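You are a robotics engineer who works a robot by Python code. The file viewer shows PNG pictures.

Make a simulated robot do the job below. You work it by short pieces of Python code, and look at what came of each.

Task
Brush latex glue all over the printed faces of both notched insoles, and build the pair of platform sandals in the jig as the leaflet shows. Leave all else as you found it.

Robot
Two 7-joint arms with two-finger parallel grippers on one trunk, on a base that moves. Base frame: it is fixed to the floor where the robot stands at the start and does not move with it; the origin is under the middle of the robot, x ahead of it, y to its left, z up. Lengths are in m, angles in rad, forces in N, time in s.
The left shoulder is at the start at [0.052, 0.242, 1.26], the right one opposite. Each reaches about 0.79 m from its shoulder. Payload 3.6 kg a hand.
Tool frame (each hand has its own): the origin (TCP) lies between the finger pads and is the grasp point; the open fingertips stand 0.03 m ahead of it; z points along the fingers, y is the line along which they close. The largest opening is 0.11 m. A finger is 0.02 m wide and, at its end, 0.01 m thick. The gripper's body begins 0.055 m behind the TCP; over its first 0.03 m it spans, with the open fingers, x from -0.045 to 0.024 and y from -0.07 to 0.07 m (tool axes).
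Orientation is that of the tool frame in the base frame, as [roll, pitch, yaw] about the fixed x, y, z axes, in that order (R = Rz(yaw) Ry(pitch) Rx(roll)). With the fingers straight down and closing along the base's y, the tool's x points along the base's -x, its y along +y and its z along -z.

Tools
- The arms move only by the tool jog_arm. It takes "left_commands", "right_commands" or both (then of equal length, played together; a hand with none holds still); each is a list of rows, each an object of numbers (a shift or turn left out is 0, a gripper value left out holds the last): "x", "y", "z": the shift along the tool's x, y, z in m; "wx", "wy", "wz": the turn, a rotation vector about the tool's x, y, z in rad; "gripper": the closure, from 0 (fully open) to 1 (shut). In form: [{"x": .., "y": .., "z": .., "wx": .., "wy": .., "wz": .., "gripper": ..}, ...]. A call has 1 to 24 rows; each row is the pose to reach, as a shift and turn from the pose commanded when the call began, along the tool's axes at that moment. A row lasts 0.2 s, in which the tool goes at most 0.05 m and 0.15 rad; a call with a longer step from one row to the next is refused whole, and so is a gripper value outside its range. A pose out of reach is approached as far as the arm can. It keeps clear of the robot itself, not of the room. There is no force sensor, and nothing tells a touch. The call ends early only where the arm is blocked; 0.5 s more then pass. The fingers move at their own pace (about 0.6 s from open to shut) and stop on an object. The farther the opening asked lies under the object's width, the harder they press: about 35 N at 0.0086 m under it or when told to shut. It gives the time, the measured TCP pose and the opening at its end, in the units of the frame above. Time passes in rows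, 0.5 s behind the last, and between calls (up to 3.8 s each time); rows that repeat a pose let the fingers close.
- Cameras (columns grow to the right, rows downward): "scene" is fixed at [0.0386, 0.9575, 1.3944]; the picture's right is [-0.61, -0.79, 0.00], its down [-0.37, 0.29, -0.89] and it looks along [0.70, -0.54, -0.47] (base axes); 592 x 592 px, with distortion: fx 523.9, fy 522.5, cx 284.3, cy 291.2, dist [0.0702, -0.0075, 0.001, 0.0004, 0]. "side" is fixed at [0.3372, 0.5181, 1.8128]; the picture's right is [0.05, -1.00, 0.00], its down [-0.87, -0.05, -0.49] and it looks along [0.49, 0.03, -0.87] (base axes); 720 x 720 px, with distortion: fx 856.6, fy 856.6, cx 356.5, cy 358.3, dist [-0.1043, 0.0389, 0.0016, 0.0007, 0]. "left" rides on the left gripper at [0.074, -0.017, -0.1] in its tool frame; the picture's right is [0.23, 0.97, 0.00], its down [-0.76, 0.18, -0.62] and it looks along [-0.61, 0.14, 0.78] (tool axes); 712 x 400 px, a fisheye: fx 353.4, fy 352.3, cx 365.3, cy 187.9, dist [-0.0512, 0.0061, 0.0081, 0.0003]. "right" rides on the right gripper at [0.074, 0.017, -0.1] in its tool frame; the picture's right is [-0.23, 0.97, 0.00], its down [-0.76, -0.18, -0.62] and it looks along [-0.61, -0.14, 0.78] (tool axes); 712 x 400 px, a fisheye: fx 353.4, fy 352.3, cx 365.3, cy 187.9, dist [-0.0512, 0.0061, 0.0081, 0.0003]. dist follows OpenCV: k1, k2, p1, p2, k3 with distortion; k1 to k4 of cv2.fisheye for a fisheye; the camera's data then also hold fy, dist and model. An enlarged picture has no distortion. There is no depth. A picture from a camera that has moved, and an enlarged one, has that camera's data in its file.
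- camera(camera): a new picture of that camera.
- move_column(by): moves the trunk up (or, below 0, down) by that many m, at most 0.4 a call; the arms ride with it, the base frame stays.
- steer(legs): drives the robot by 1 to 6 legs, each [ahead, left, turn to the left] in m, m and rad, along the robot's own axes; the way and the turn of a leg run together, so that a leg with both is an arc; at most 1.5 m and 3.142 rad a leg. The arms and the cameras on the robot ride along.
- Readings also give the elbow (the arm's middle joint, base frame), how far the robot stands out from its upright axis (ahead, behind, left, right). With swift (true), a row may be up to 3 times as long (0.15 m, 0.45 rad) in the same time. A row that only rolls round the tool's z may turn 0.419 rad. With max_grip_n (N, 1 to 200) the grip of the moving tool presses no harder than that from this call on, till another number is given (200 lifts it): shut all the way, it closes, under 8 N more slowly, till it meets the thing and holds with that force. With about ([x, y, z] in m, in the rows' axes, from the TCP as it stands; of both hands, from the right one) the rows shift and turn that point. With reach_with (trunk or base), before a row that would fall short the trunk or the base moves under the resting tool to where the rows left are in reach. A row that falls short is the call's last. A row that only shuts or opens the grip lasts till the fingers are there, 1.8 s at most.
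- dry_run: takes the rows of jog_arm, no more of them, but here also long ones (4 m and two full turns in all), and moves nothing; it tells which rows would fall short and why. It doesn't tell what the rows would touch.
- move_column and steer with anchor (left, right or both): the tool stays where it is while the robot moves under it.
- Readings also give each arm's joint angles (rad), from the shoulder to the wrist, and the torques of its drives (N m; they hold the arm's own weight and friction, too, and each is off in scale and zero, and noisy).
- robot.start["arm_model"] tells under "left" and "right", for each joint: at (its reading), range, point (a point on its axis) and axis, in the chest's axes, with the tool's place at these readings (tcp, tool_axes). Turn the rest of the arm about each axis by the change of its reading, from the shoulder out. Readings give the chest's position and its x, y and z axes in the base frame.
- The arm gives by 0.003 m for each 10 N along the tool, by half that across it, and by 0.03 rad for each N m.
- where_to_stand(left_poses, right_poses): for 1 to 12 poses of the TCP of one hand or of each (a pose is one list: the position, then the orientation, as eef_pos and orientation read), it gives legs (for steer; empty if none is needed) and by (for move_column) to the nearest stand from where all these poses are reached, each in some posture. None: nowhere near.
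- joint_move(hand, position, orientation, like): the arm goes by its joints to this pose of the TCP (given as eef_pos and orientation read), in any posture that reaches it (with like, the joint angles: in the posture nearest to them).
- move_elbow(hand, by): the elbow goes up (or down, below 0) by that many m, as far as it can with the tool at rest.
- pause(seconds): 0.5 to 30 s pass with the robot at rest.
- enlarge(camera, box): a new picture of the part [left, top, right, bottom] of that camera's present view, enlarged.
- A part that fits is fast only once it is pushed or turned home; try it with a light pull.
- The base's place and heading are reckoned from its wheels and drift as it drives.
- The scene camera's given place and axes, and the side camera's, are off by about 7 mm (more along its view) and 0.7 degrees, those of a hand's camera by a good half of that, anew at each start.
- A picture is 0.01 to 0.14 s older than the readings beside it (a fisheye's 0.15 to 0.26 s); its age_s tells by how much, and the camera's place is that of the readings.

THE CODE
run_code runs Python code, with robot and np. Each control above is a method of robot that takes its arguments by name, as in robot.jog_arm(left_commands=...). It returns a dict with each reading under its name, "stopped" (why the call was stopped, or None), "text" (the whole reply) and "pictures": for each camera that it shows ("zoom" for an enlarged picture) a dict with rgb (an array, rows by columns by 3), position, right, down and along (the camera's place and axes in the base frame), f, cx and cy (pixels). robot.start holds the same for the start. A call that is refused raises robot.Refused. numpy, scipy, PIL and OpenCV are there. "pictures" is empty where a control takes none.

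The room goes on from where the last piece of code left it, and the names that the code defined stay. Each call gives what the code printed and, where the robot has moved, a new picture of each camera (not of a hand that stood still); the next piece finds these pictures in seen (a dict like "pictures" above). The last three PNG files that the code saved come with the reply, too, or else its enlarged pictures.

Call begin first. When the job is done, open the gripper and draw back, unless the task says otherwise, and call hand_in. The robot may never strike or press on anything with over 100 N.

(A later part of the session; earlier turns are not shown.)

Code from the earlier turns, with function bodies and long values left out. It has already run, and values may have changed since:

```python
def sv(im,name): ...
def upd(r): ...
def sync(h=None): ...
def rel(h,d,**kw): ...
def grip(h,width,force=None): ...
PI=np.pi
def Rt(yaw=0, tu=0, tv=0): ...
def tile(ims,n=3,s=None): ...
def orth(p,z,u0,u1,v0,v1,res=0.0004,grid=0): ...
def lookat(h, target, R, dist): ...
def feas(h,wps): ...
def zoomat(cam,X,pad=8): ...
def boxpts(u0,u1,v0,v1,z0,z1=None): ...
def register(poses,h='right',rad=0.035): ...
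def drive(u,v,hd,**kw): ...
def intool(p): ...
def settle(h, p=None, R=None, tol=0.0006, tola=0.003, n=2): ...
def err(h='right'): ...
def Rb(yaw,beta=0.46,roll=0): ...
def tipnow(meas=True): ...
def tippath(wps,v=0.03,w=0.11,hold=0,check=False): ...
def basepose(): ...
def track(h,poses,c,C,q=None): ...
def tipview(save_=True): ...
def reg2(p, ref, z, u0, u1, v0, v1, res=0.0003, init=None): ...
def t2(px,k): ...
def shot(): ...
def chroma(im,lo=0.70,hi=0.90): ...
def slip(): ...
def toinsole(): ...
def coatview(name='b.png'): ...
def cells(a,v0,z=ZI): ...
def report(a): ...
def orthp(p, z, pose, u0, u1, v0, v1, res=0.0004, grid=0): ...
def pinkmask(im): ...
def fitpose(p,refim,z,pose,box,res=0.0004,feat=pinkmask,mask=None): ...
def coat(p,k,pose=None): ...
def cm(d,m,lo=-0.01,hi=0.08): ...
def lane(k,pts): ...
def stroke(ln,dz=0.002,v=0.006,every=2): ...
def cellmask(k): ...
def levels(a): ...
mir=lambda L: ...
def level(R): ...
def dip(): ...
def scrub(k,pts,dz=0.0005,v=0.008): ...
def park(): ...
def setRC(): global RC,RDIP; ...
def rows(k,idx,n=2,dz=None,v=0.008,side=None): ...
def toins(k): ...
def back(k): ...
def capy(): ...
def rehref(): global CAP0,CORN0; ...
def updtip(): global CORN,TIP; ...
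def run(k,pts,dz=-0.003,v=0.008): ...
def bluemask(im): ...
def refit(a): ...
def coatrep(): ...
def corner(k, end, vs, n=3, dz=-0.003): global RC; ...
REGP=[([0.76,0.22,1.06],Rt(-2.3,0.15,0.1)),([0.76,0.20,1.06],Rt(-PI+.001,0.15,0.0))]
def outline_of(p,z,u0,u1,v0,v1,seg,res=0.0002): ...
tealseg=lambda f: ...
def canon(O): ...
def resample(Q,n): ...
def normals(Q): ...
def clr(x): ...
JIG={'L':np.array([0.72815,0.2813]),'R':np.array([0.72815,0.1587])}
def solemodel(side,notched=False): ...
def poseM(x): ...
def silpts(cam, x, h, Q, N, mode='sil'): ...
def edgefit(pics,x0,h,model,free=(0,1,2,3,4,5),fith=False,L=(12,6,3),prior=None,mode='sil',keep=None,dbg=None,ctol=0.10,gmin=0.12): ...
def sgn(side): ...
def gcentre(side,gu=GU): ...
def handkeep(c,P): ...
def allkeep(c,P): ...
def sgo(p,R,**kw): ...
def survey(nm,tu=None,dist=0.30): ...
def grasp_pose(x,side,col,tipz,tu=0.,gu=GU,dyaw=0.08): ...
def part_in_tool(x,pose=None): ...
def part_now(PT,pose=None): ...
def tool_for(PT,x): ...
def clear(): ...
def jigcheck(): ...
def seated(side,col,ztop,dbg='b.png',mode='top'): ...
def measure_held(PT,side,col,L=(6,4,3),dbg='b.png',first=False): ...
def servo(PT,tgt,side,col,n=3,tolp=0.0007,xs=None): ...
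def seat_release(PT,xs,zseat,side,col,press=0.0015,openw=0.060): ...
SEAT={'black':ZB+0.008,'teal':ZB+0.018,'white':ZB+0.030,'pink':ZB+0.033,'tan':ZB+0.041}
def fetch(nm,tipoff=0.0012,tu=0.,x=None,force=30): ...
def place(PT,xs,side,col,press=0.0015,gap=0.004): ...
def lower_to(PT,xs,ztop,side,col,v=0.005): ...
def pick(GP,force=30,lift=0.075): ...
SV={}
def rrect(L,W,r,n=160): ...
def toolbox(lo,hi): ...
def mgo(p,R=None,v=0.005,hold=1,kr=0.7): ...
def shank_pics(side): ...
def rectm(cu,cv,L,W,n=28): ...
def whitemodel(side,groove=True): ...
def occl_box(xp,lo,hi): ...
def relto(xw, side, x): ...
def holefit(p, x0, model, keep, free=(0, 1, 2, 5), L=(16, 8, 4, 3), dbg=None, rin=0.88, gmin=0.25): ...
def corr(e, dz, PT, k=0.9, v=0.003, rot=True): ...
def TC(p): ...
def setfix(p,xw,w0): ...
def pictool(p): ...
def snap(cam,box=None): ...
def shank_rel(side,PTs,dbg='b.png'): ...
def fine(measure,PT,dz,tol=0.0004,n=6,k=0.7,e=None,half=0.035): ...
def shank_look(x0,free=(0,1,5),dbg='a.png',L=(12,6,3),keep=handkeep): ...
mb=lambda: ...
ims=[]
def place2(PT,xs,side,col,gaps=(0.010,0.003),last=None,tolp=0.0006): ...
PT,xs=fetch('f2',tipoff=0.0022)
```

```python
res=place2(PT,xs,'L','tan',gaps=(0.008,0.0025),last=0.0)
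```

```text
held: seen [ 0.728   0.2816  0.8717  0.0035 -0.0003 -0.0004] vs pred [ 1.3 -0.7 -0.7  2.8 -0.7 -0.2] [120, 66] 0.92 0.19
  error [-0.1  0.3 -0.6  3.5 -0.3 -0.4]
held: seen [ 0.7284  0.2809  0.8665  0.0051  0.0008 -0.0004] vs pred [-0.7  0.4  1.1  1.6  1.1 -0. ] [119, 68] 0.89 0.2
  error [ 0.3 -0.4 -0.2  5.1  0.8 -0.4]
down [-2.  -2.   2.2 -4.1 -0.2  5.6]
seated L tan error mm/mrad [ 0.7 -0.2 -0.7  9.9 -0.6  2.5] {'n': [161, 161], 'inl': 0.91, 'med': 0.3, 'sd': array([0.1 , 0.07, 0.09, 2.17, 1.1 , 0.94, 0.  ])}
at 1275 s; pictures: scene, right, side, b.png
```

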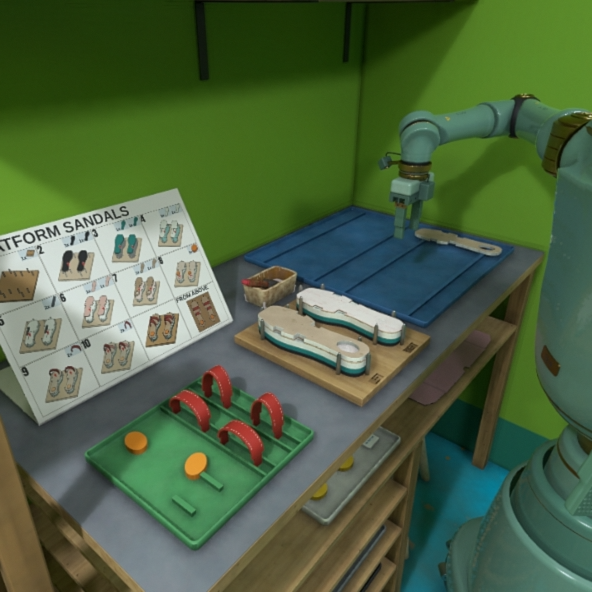

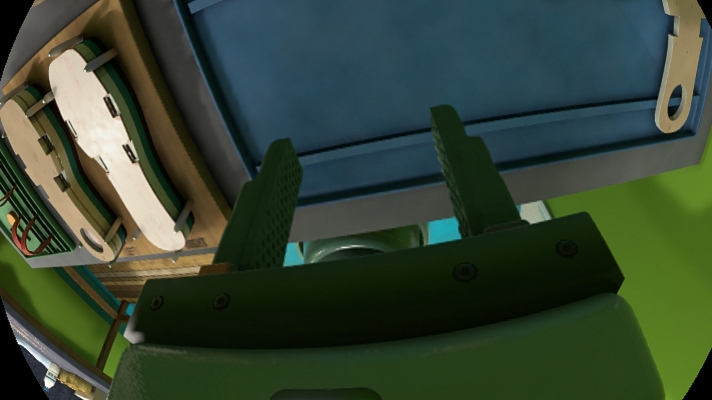

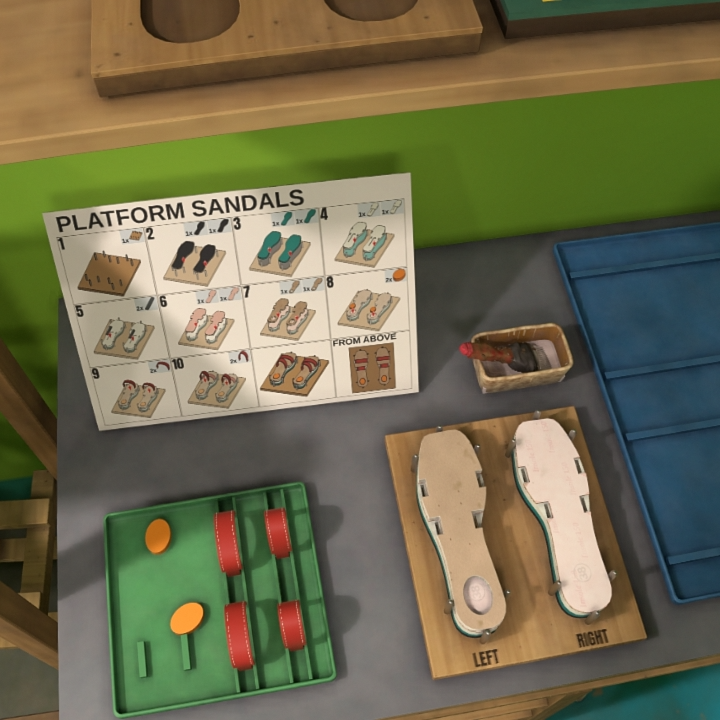

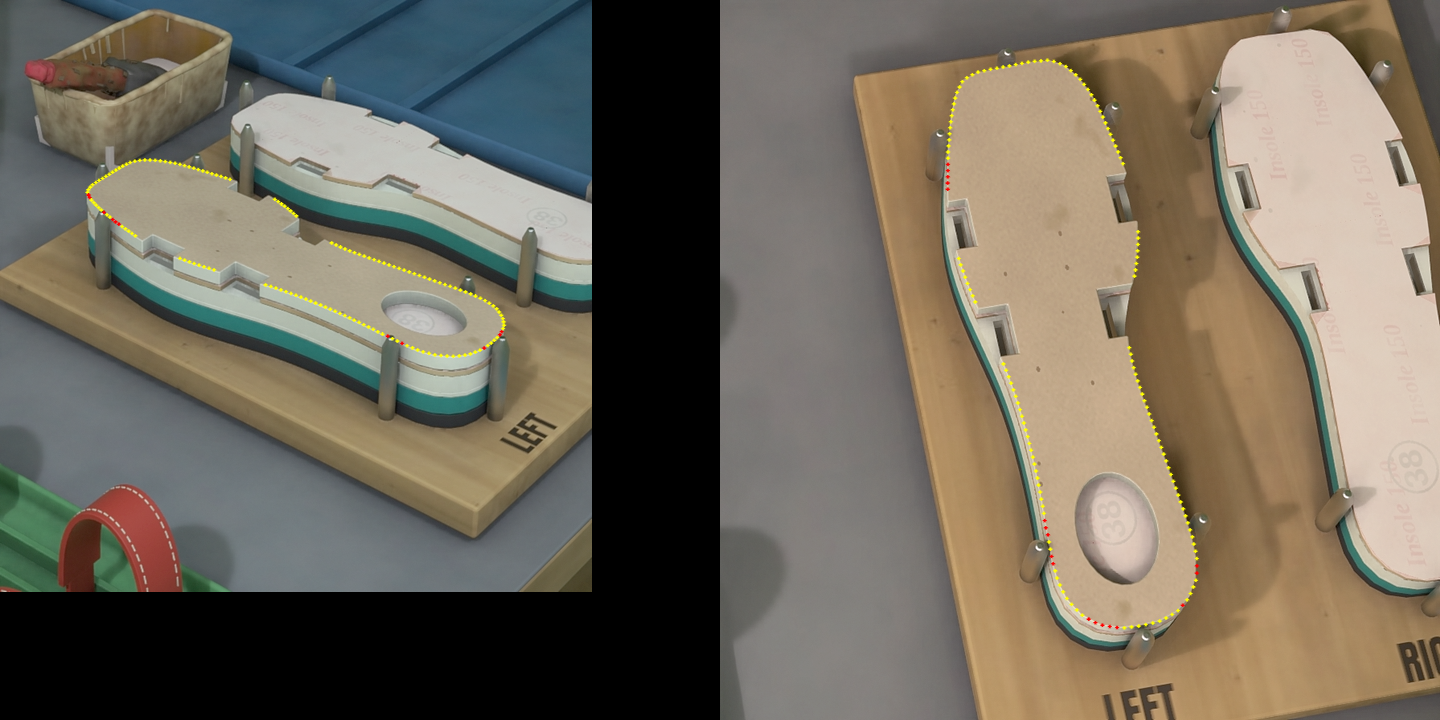

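```python
sync('right'); PT,xs=fetch('n5',tipoff=0.0015)
```

```text
n5 tan R top pose [ 0.7417 -0.4093  0.8221 -0.0011] bottom 0.8141 {'n': [135], 'inl': 0.99, 'med': 0.21, 'sd': array([0.16, 0.05, 0.22, 0.  , 0.  , 0.58, 0.  ])}
right p [ 0.7745 -0.4235  0.9946] yaw/tilt/side [ 3.1332 -0.103  -0.0004] w 0.1102 elbow [ 0.467 -0.413  1.174] q [ 1.7   2.25 -1.53  1.65 -2.12  1.79 -0.49] tau [-3.54  1.57  7.06  0.35 -0.04  0.13  0.  ]
at grasp [-0.7 -2.6  0.1  2.7  0.8 -1.3]
width 0.05
held: seen [ 0.7291  0.1541  0.8837  0.0056  0.0019 -0.0133] vs pred [  2.   -3.8  -1.   10.1   5.5 -11.2] [131, 94] 0.99 0.15
fingertips above sole bottom 2.3
  error [  1.   -4.6   4.5   5.6   1.9 -13.3]
held: seen [ 0.7275  0.1585  0.8791  0.0054  0.0025 -0.0043] vs pred [-0.9  1.1 -0.2  3.6 -2.7  1. ] [131, 94] 0.98 0.18
  error [-0.6 -0.2 -0.1  5.4  2.5 -4.3]
at 1293 s; pictures: scene, right, side, a.png, c.png, b.png
```

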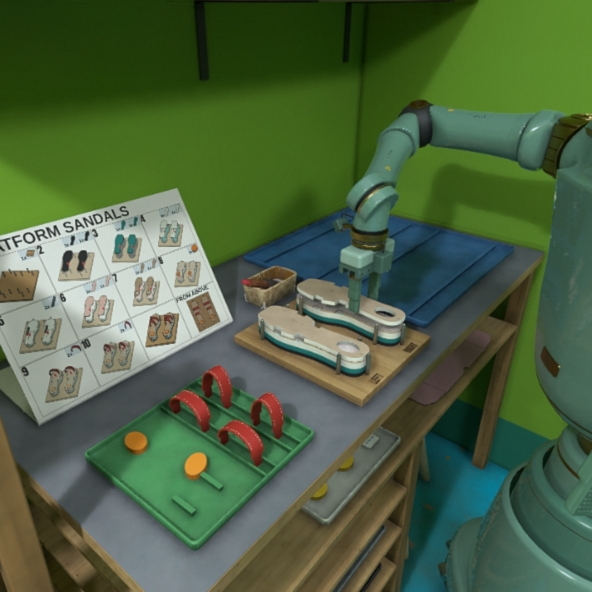

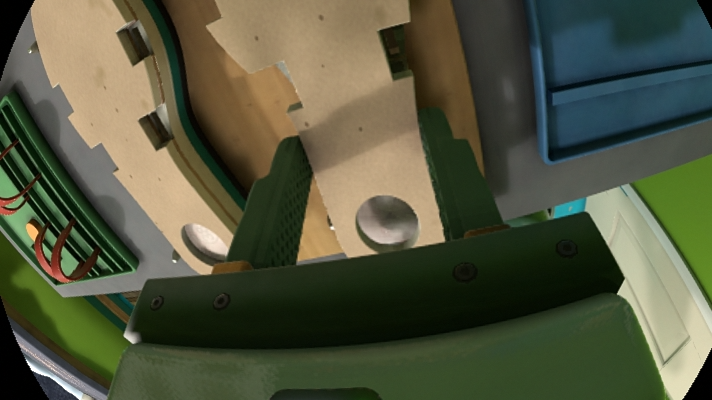

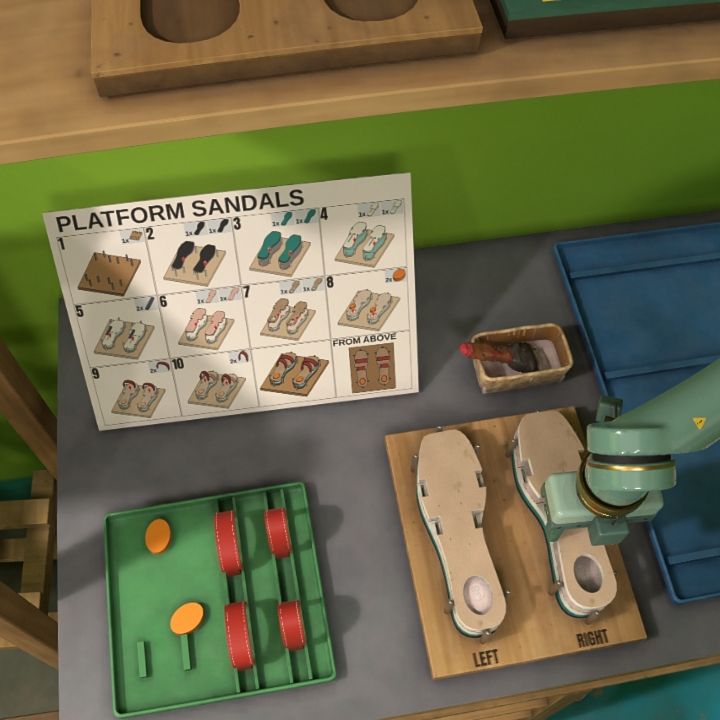

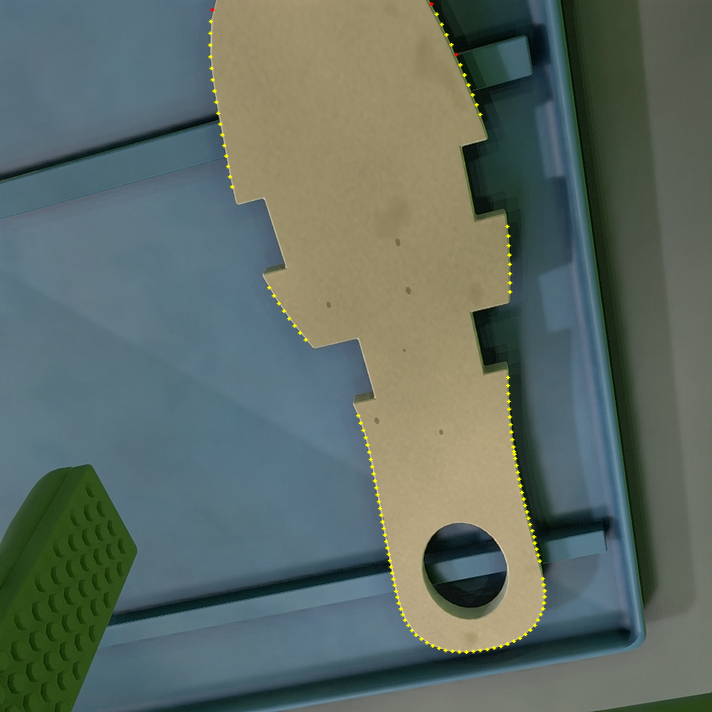

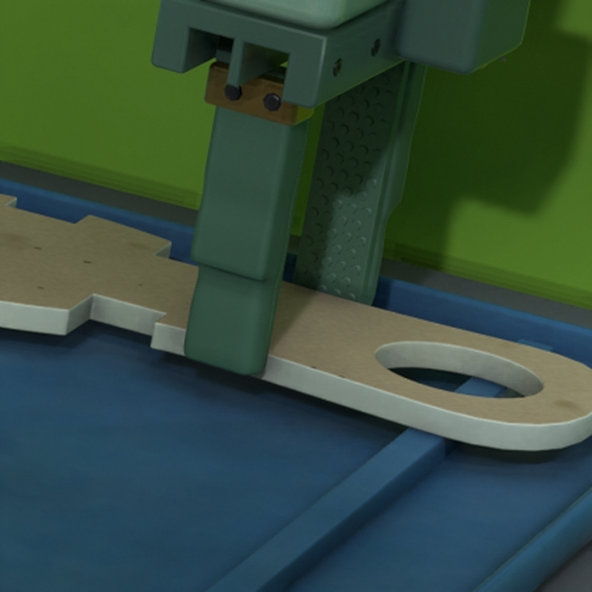

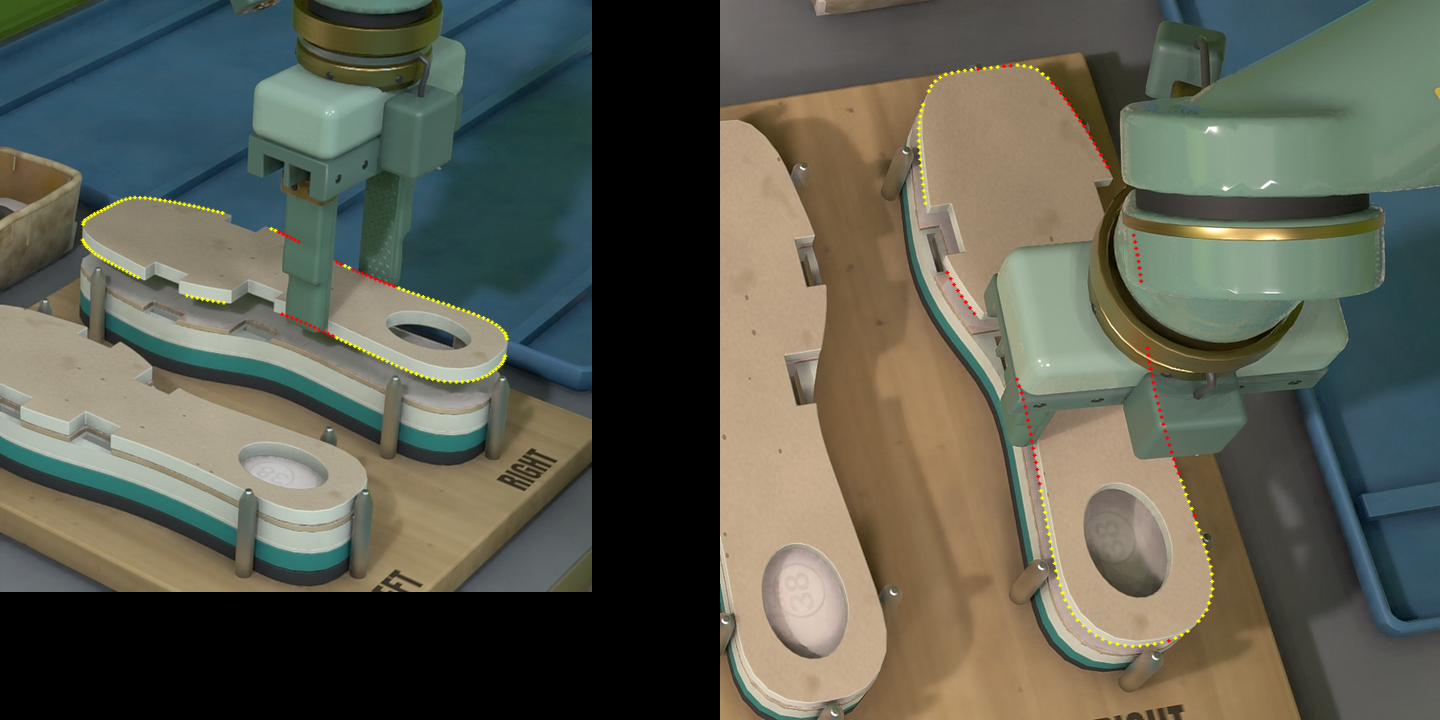

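```python
res=place2(PT,xs,'R','tan',gaps=(0.008,0.0025),last=0.0)
ZT=0.8636
TP={}
for s in 'LR':
    u0,v0=JIG[s]
    BX=boxpts(u0-0.125,u0+0.07,v0-0.045,v0+0.045,ZT)
    TP[s]=[zoomat('side',BX),zoomat('scene',BX)]
ims=[orth(TP[s][k],ZT,JIG[s][0]-0.125,JIG[s][0]+0.07,JIG[s][1]-0.045,JIG[s][1]+0.045,res=0.00022,grid=0.01) for s in 'LR' for k in(0,1)]
sv(tile(ims,4),'a.png')
```

```text
held: seen [ 0.7279  0.1574  0.8735  0.0057  0.0024 -0.0045] vs pred [ 0.5 -1.   0.6  0.2 -0.1  0.7] [131, 93] 0.98 0.19
  error [-0.3 -1.3  1.3  5.7  2.4 -4.5]
held: seen [0.7276 0.1588 0.8713 0.0051 0.0028 0.0041] vs pred [-1.4  0.4  0.4 -1.6  0.5 -1.4] [131, 94] 0.96 0.16
  error [-0.5  0.1 -0.9  5.1  2.8  4.1]
held: seen [0.7279 0.1586 0.8675 0.0089 0.0172 0.002 ] vs pred [ 1.7  0.6 -0.4  3.7 12.4 -0.1] [132, 93] 0.94 0.24
  error [-0.3 -0.1  0.8  8.9 17.2  2. ]
held: seen [ 0.7281  0.1586  0.866   0.0098  0.0248 -0.0002] vs pred [-0.7 -0.8 -1.1  2.9 22.4 -0.2] [128, 93] 0.95 0.24
Traceback (most recent call last):
  File "code134", line 1, in <module>
    res=place2(PT,xs,'R','tan',gaps=(0.008,0.0025),last=0.0)
  File "code128", line 4, in place2
    PT,xs=servo(PT,np.r_[JIG[side],SEAT[col]+gp,0,0,0],side,col,xs=xs,n=3,tolp=tolp if gp==gaps[-1] else 0.0009)
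          ~~~~~^^^^^^^^^^^^^^^^^^^^^^^^^^^^^^^^^^^^^^^^^^^^^^^^^^^^^^^^^^^^^^^^^^^^^^^^^^^^^^^^^^^^^^^^^^^^^^^^^
  File "code84", line 16, in servo
    if xs is None: xs=measure_held(PT,side,col)
                      ~~~~~~~~~~~~^^^^^^^^^^^^^
  File "code84", line 12, in measure_held
    if info['inl']<0.75 or (np.abs(d)>lim).any(): raise RuntimeError('doubtful fit')
                                                  ^^^^^^^^^^^^^^^^^^^^^^^^^^^^^^^^^^
RuntimeError: doubtful fit
at 1298 s; pictures: scene, right, side, b.png
```

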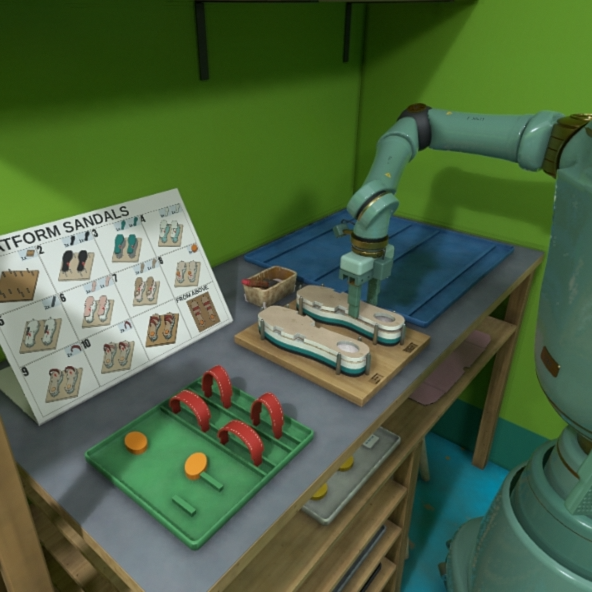

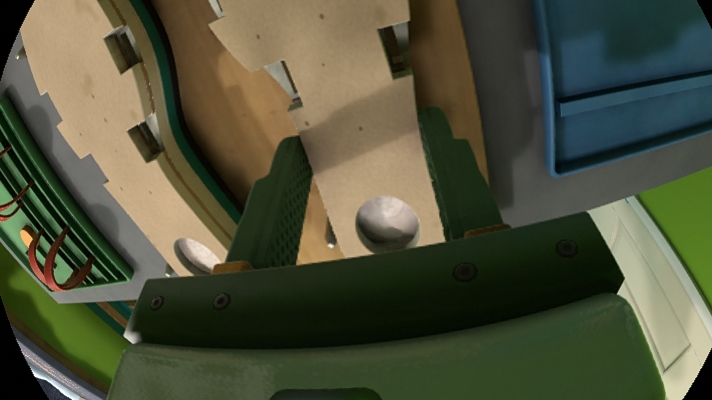

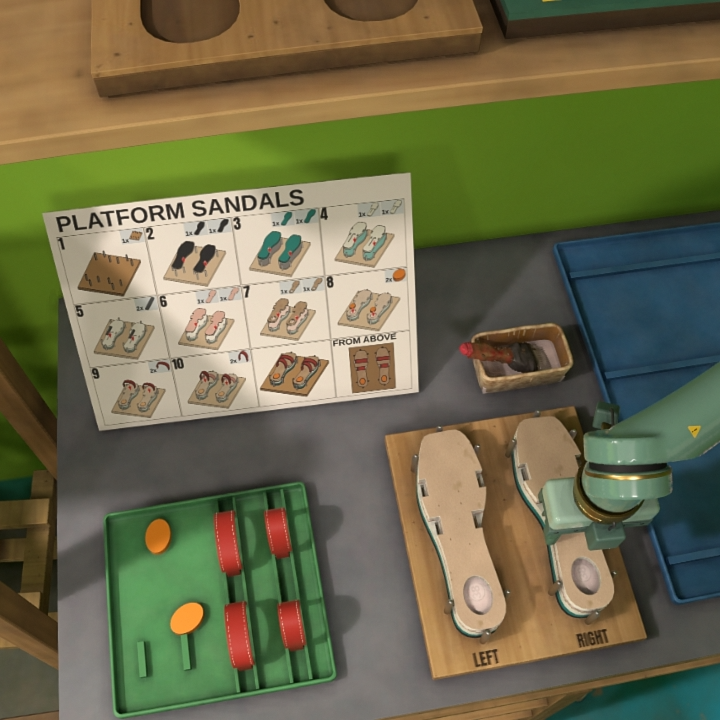

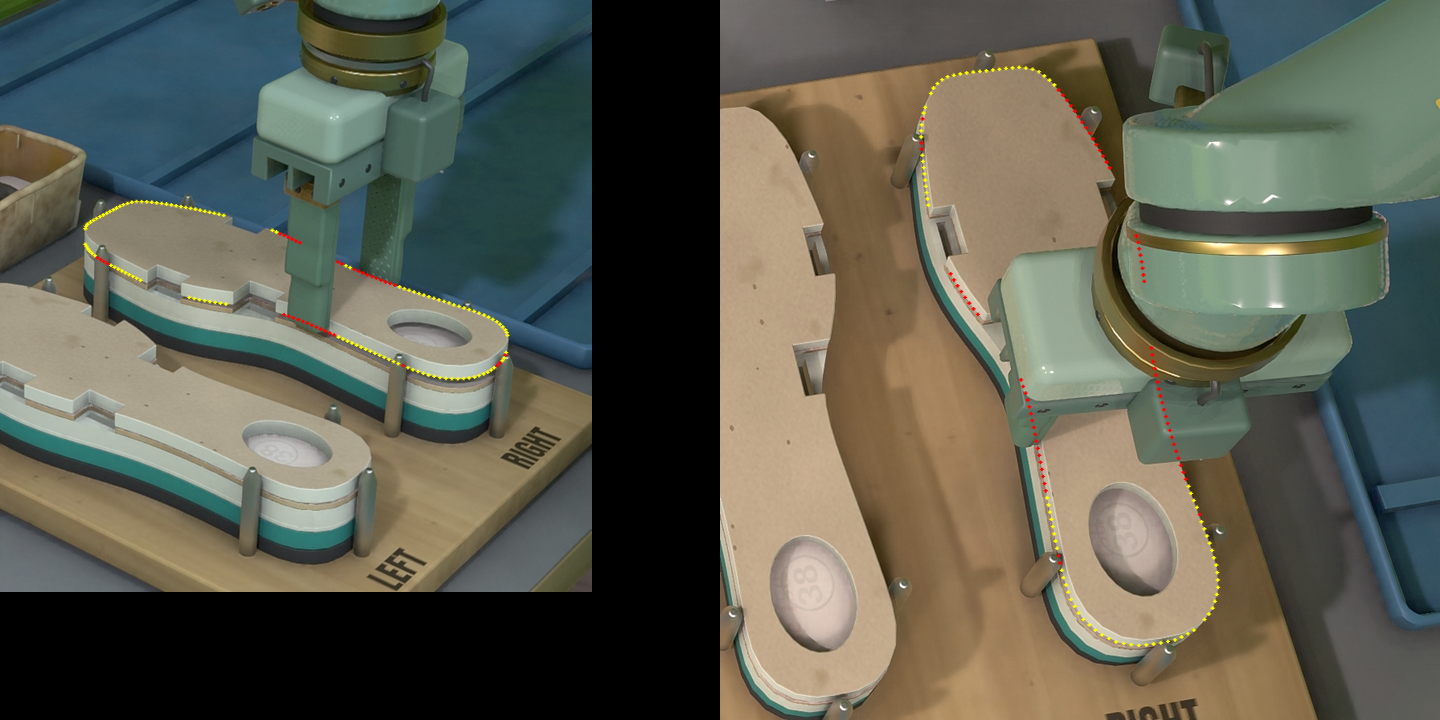

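```python
xs=np.array([0.7281,0.1586,0.866,0.0098,0.0248,-0.0002]); PT=part_in_tool(xs); print(err())
rel('right',[0.0003,0,0.007],v=0.002,hold=1); upd(robot.pause(seconds=0.5))
xs=measure_held(PT,'R','tan',first=True); print(err())
PT,xs=servo(PT,np.r_[JIG['R']+[0.0005,-0.0001],SEAT['tan']+0.008,0,0,0],'R','tan',xs=xs,n=5,tolp=0.00045)
rel('right',[0.0,0,-0.004],v=0.001,hold=1); upd(robot.pause(seconds=0.5))
xs=measure_held(PT,'R','tan',first=True); PT=part_in_tool(xs); print(err())
```

```text
[-0.9 -1.6 -1.4 -1.   1.6 -1.9]
held: seen [0.729  0.1581 0.872  0.0093 0.024  0.0012] vs pred [ 0.1  1.2 -0.1 -2.3  1.3  1.3] [132, 94] 0.98 0.19
[-0.5 -3.3 -2.4  0.8 -0.5 -1.8]
  error [ 0.3 -0.5 -0.2  9.3 24.   1.2]
held: seen [0.7284 0.1593 0.8731 0.0009 0.0066 0.0009] vs pred [ 0.   0.2 -0.8 -1.2 -0.8 -1. ] [132, 93] 0.96 0.22
  error [-0.2  0.7  0.8  0.9  6.6  0.9]
held: seen [0.7286 0.158  0.8715 0.0015 0.0066 0.0011] vs pred [ 0.4 -1.5 -0.   0.6 -0.   0.2] [131, 92] 0.96 0.18
  error [-0.  -0.6 -0.7  1.5  6.6  1.1]
held: seen [ 0.7289  0.1589  0.8729 -0.0008 -0.0044  0.001 ] vs pred [-0.5  0.1  1.3  1.6  1.8 -0. ] [131, 92] 0.97 0.2
  error [ 0.2  0.3  0.7 -0.8 -4.4  1. ]
held: seen [ 0.7284  0.1587  0.8686 -0.0003 -0.0043  0.0002] vs pred [-0.3  1.4 -1.3  0.5  0.1 -0.7] [131, 93] 0.93 0.23
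[-0.6 -3.2 -1.2 -5.5 -3.7  1.3]
at 1304 s; pictures: scene, side, b.png
```

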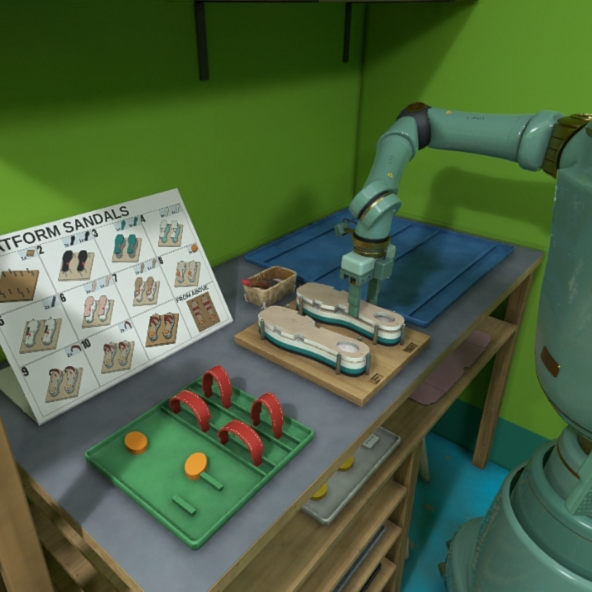

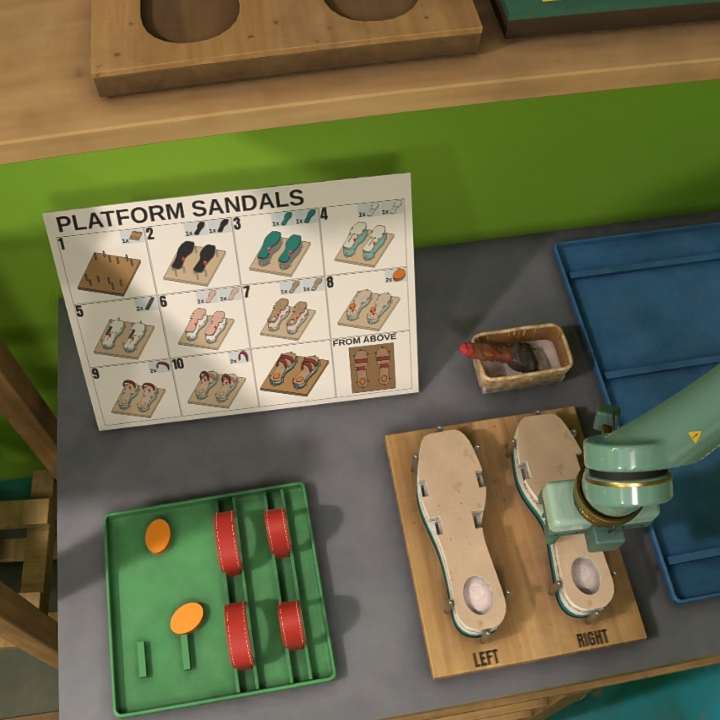

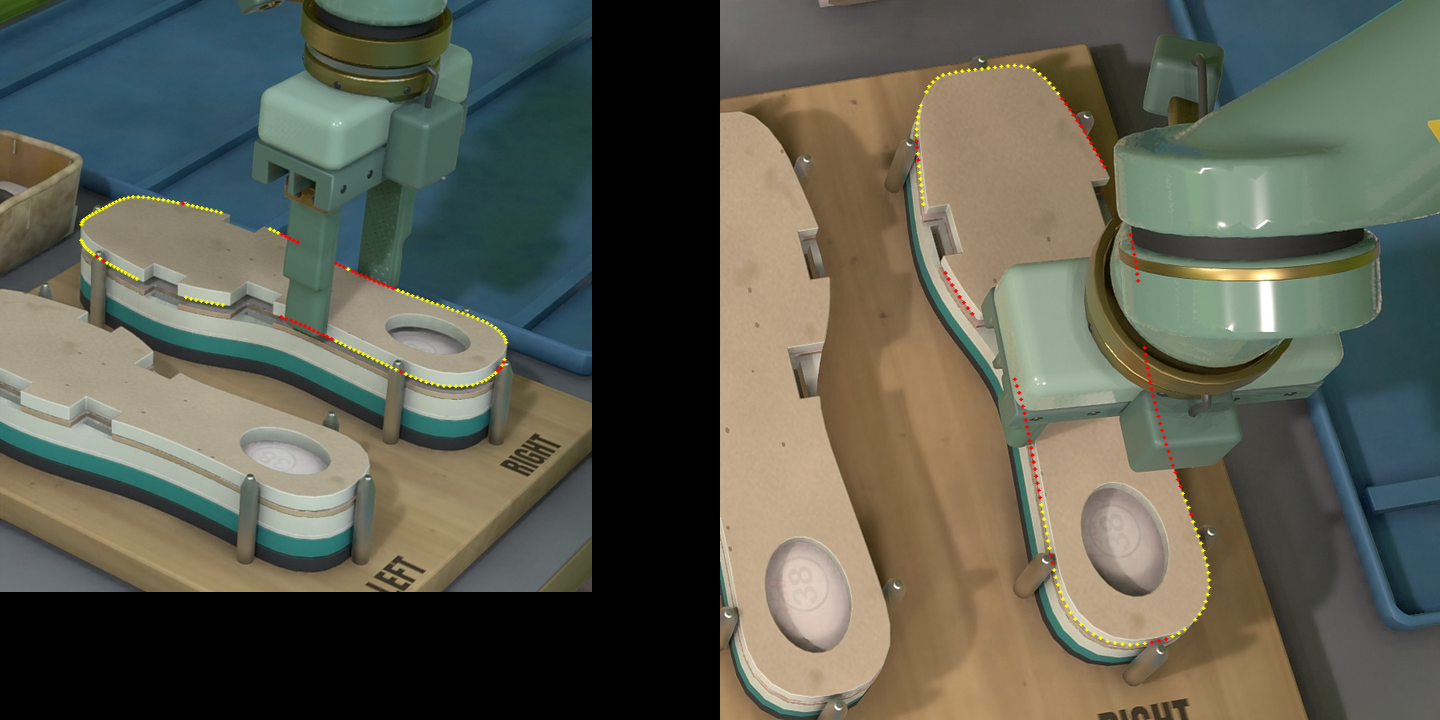

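```python
rel('right',[0.0,0,-0.0035],v=0.001,hold=1); upd(robot.pause(seconds=0.5))
xs=measure_held(PT,'R','tan',first=True); PT=part_in_tool(xs); print(err())
grip('right',0.060); upd(robot.pause(seconds=0.5)); rel('right',[0,0,0.02],v=0.006); rel('right',[0,0,0.05],v=0.025); clear(); sync('right')
res=seated('R','tan',SEAT['tan'])
ZT=0.8636
TP={}
for s in 'LR':
    u0,v0=JIG[s]
    BX=boxpts(u0-0.125,u0+0.07,v0-0.045,v0+0.045,ZT)
    TP[s]=[zoomat('side',BX),zoomat('scene',BX)]
ims=[orth(TP[s][k],ZT,JIG[s][0]-0.125,JIG[s][0]+0.07,JIG[s][1]-0.045,JIG[s][1]+0.045,res=0.00022,grid=0.01) for s in 'LR' for k in(0,1)]
sv(tile(ims,4),'a.png')
```

```text
held: seen [ 0.7279  0.1588  0.866  -0.0003 -0.0041  0.0003] vs pred [ 0.  -0.8  0.2 -0.   0.2  0.1] [128, 93] 0.95 0.24
[-1.2 -2.2 -0.6 -5.5 -3.7  1.3]
seated R tan error mm/mrad [ 0.2 -0.6 -0.7  8.3  0.2  0.7] {'n': [161, 161], 'inl': 0.93, 'med': 0.28, 'sd': array([0.1 , 0.08, 0.09, 1.98, 1.02, 1.07, 0.  ])}
at 1311 s; pictures: scene, right, side, b.png, a.png
```

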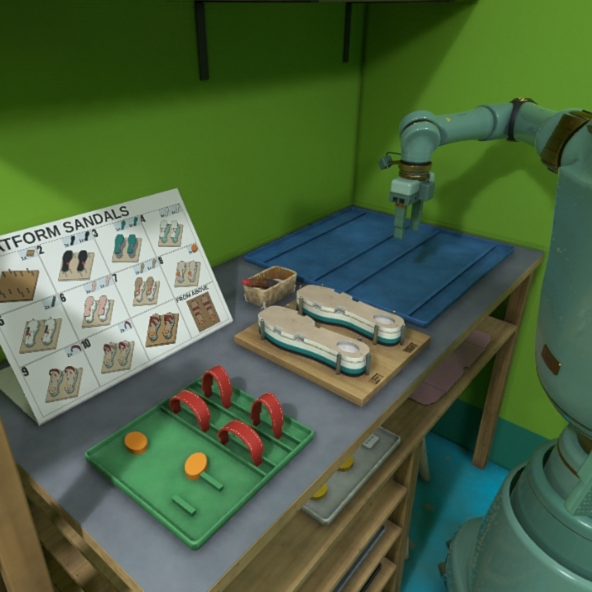

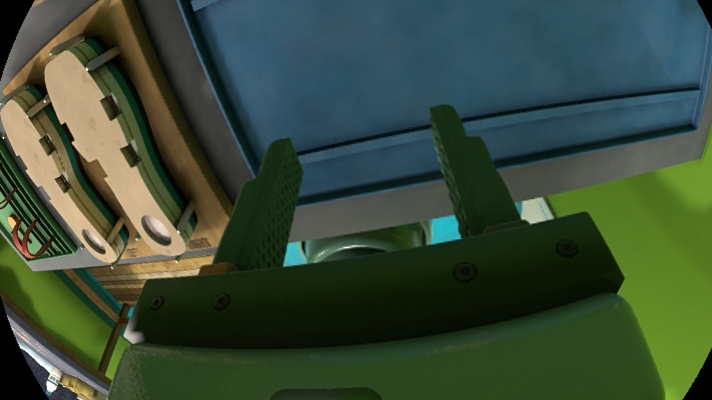

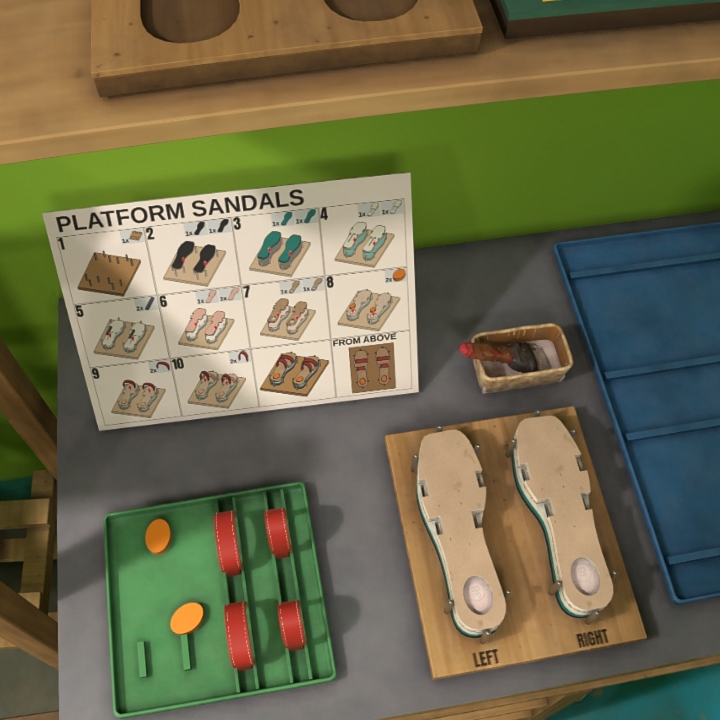

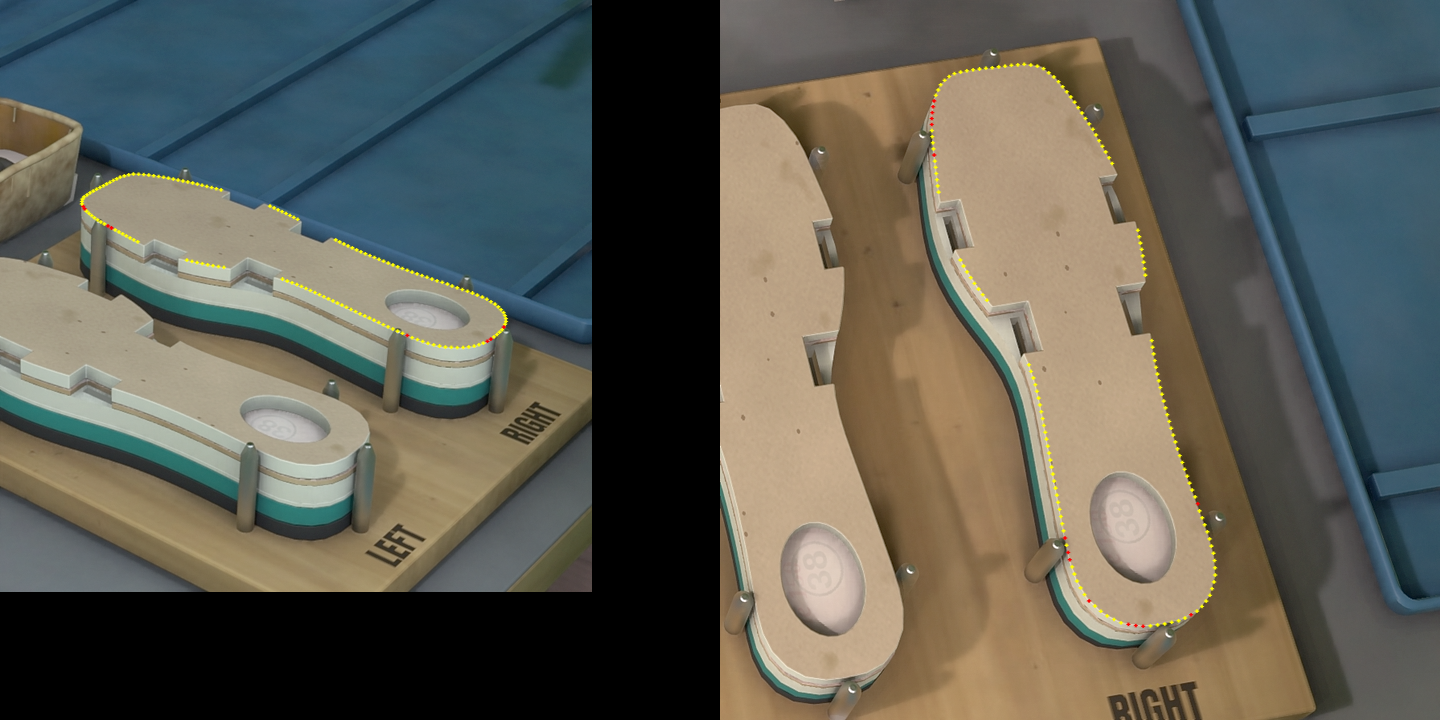

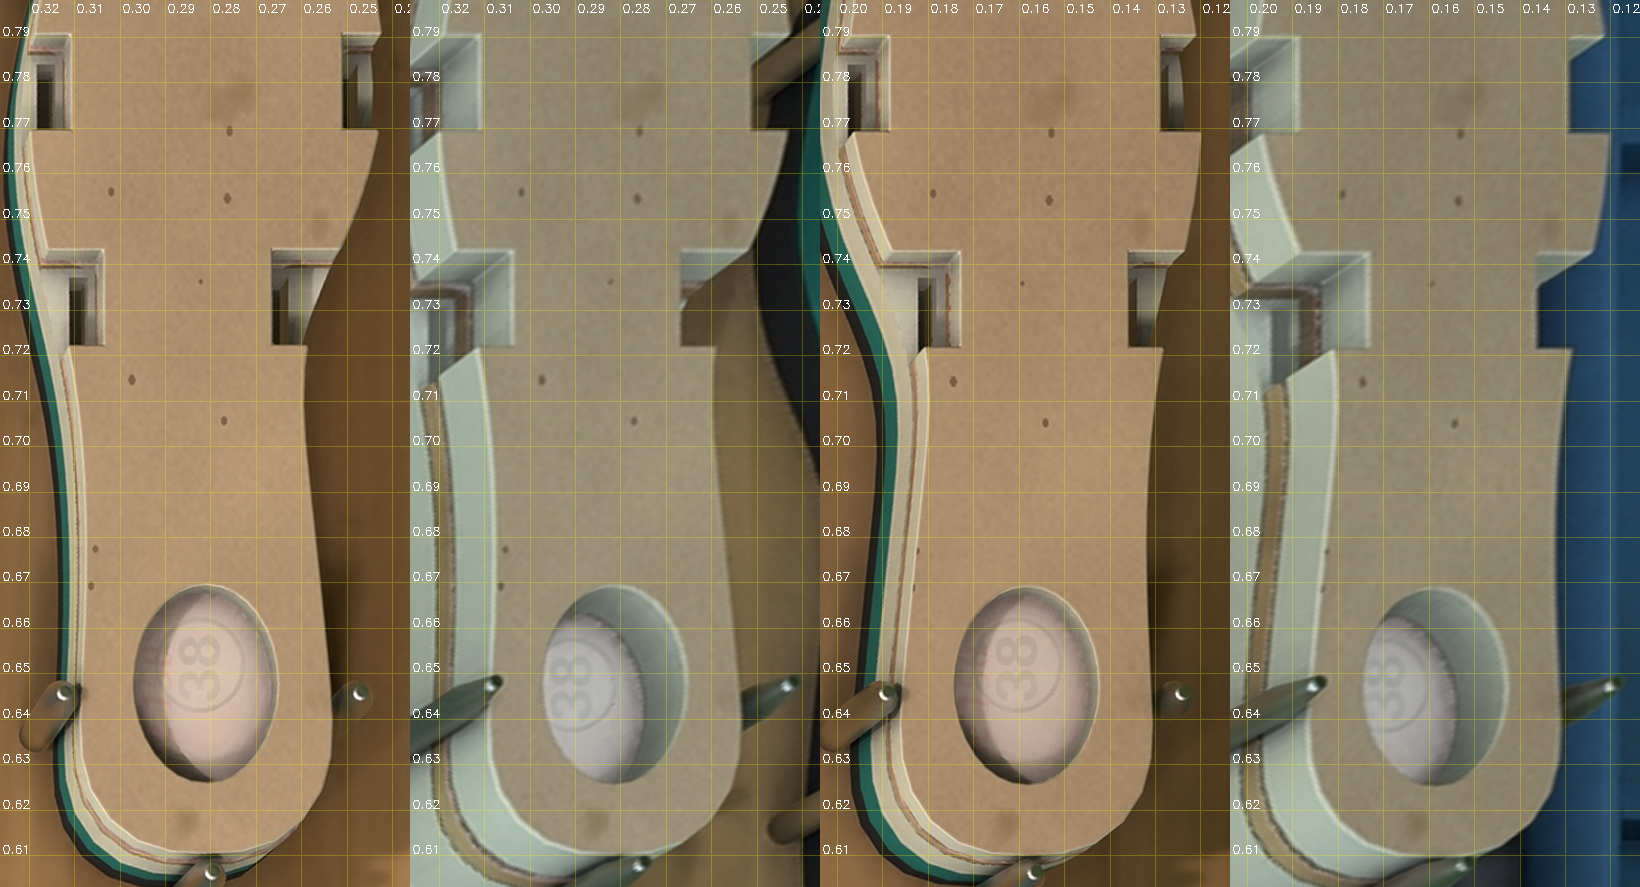

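```python
HOLE={'L':np.array([0.6479,0.2809]),'R':np.array([0.6475,0.1583])}
sync('right'); sgo([0.76,-0.1,1.06],Rt(PI,0.1,0))
r=drive(0.178,0.385,0.75); print(r['stopped'])
print(feas('right',REGP))
register(REGP); print(basepose())
grip('right',0.11); sync('right')
for nm,tg,R in [('P1',[0.688,0.612,0.817],Rt(PI,0.1,0)),('P1b',[0.688,0.612,0.817],Rt(-PI/2,0,0.05)),('P2b',[0.785,0.645,0.817],Rt(-PI/2,0.1,0.15)),('P2',[0.785,0.645,0.817],Rt(PI,0.3,0.1))]:
    pp=lookat('right',tg,R,0.25); print(nm,pp.round(3))
    sgo(pp,R); upd(robot.pause(seconds=0.5))
    SV[nm]=zoomat('right',boxpts(tg[0]-0.04,tg[0]+0.04,tg[1]-0.04,tg[1]+0.04,0.815))
sv(tile([SV[k]['rgb'] for k in ('P1','P1b','P2','P2b')],2),'a.png')
```

```text
None
True
pins 10 dth 0.0015 shift at jig [ 0.0008 -0.0017] rms 0.00027
pins 10 dth -0.0002 shift at jig [ 0.001  -0.0019] rms 0.00011
(np.float64(0.1731414857047976), np.float64(0.3785167762312363), np.float64(0.7492016510252474))
P1 [0.709 0.596 0.943]
P1b [0.704 0.64  0.942]
P2b [0.788 0.66  0.945]
P2 [0.781 0.617 0.942]
at 1334 s; pictures: scene, right, left, side, a.png
```

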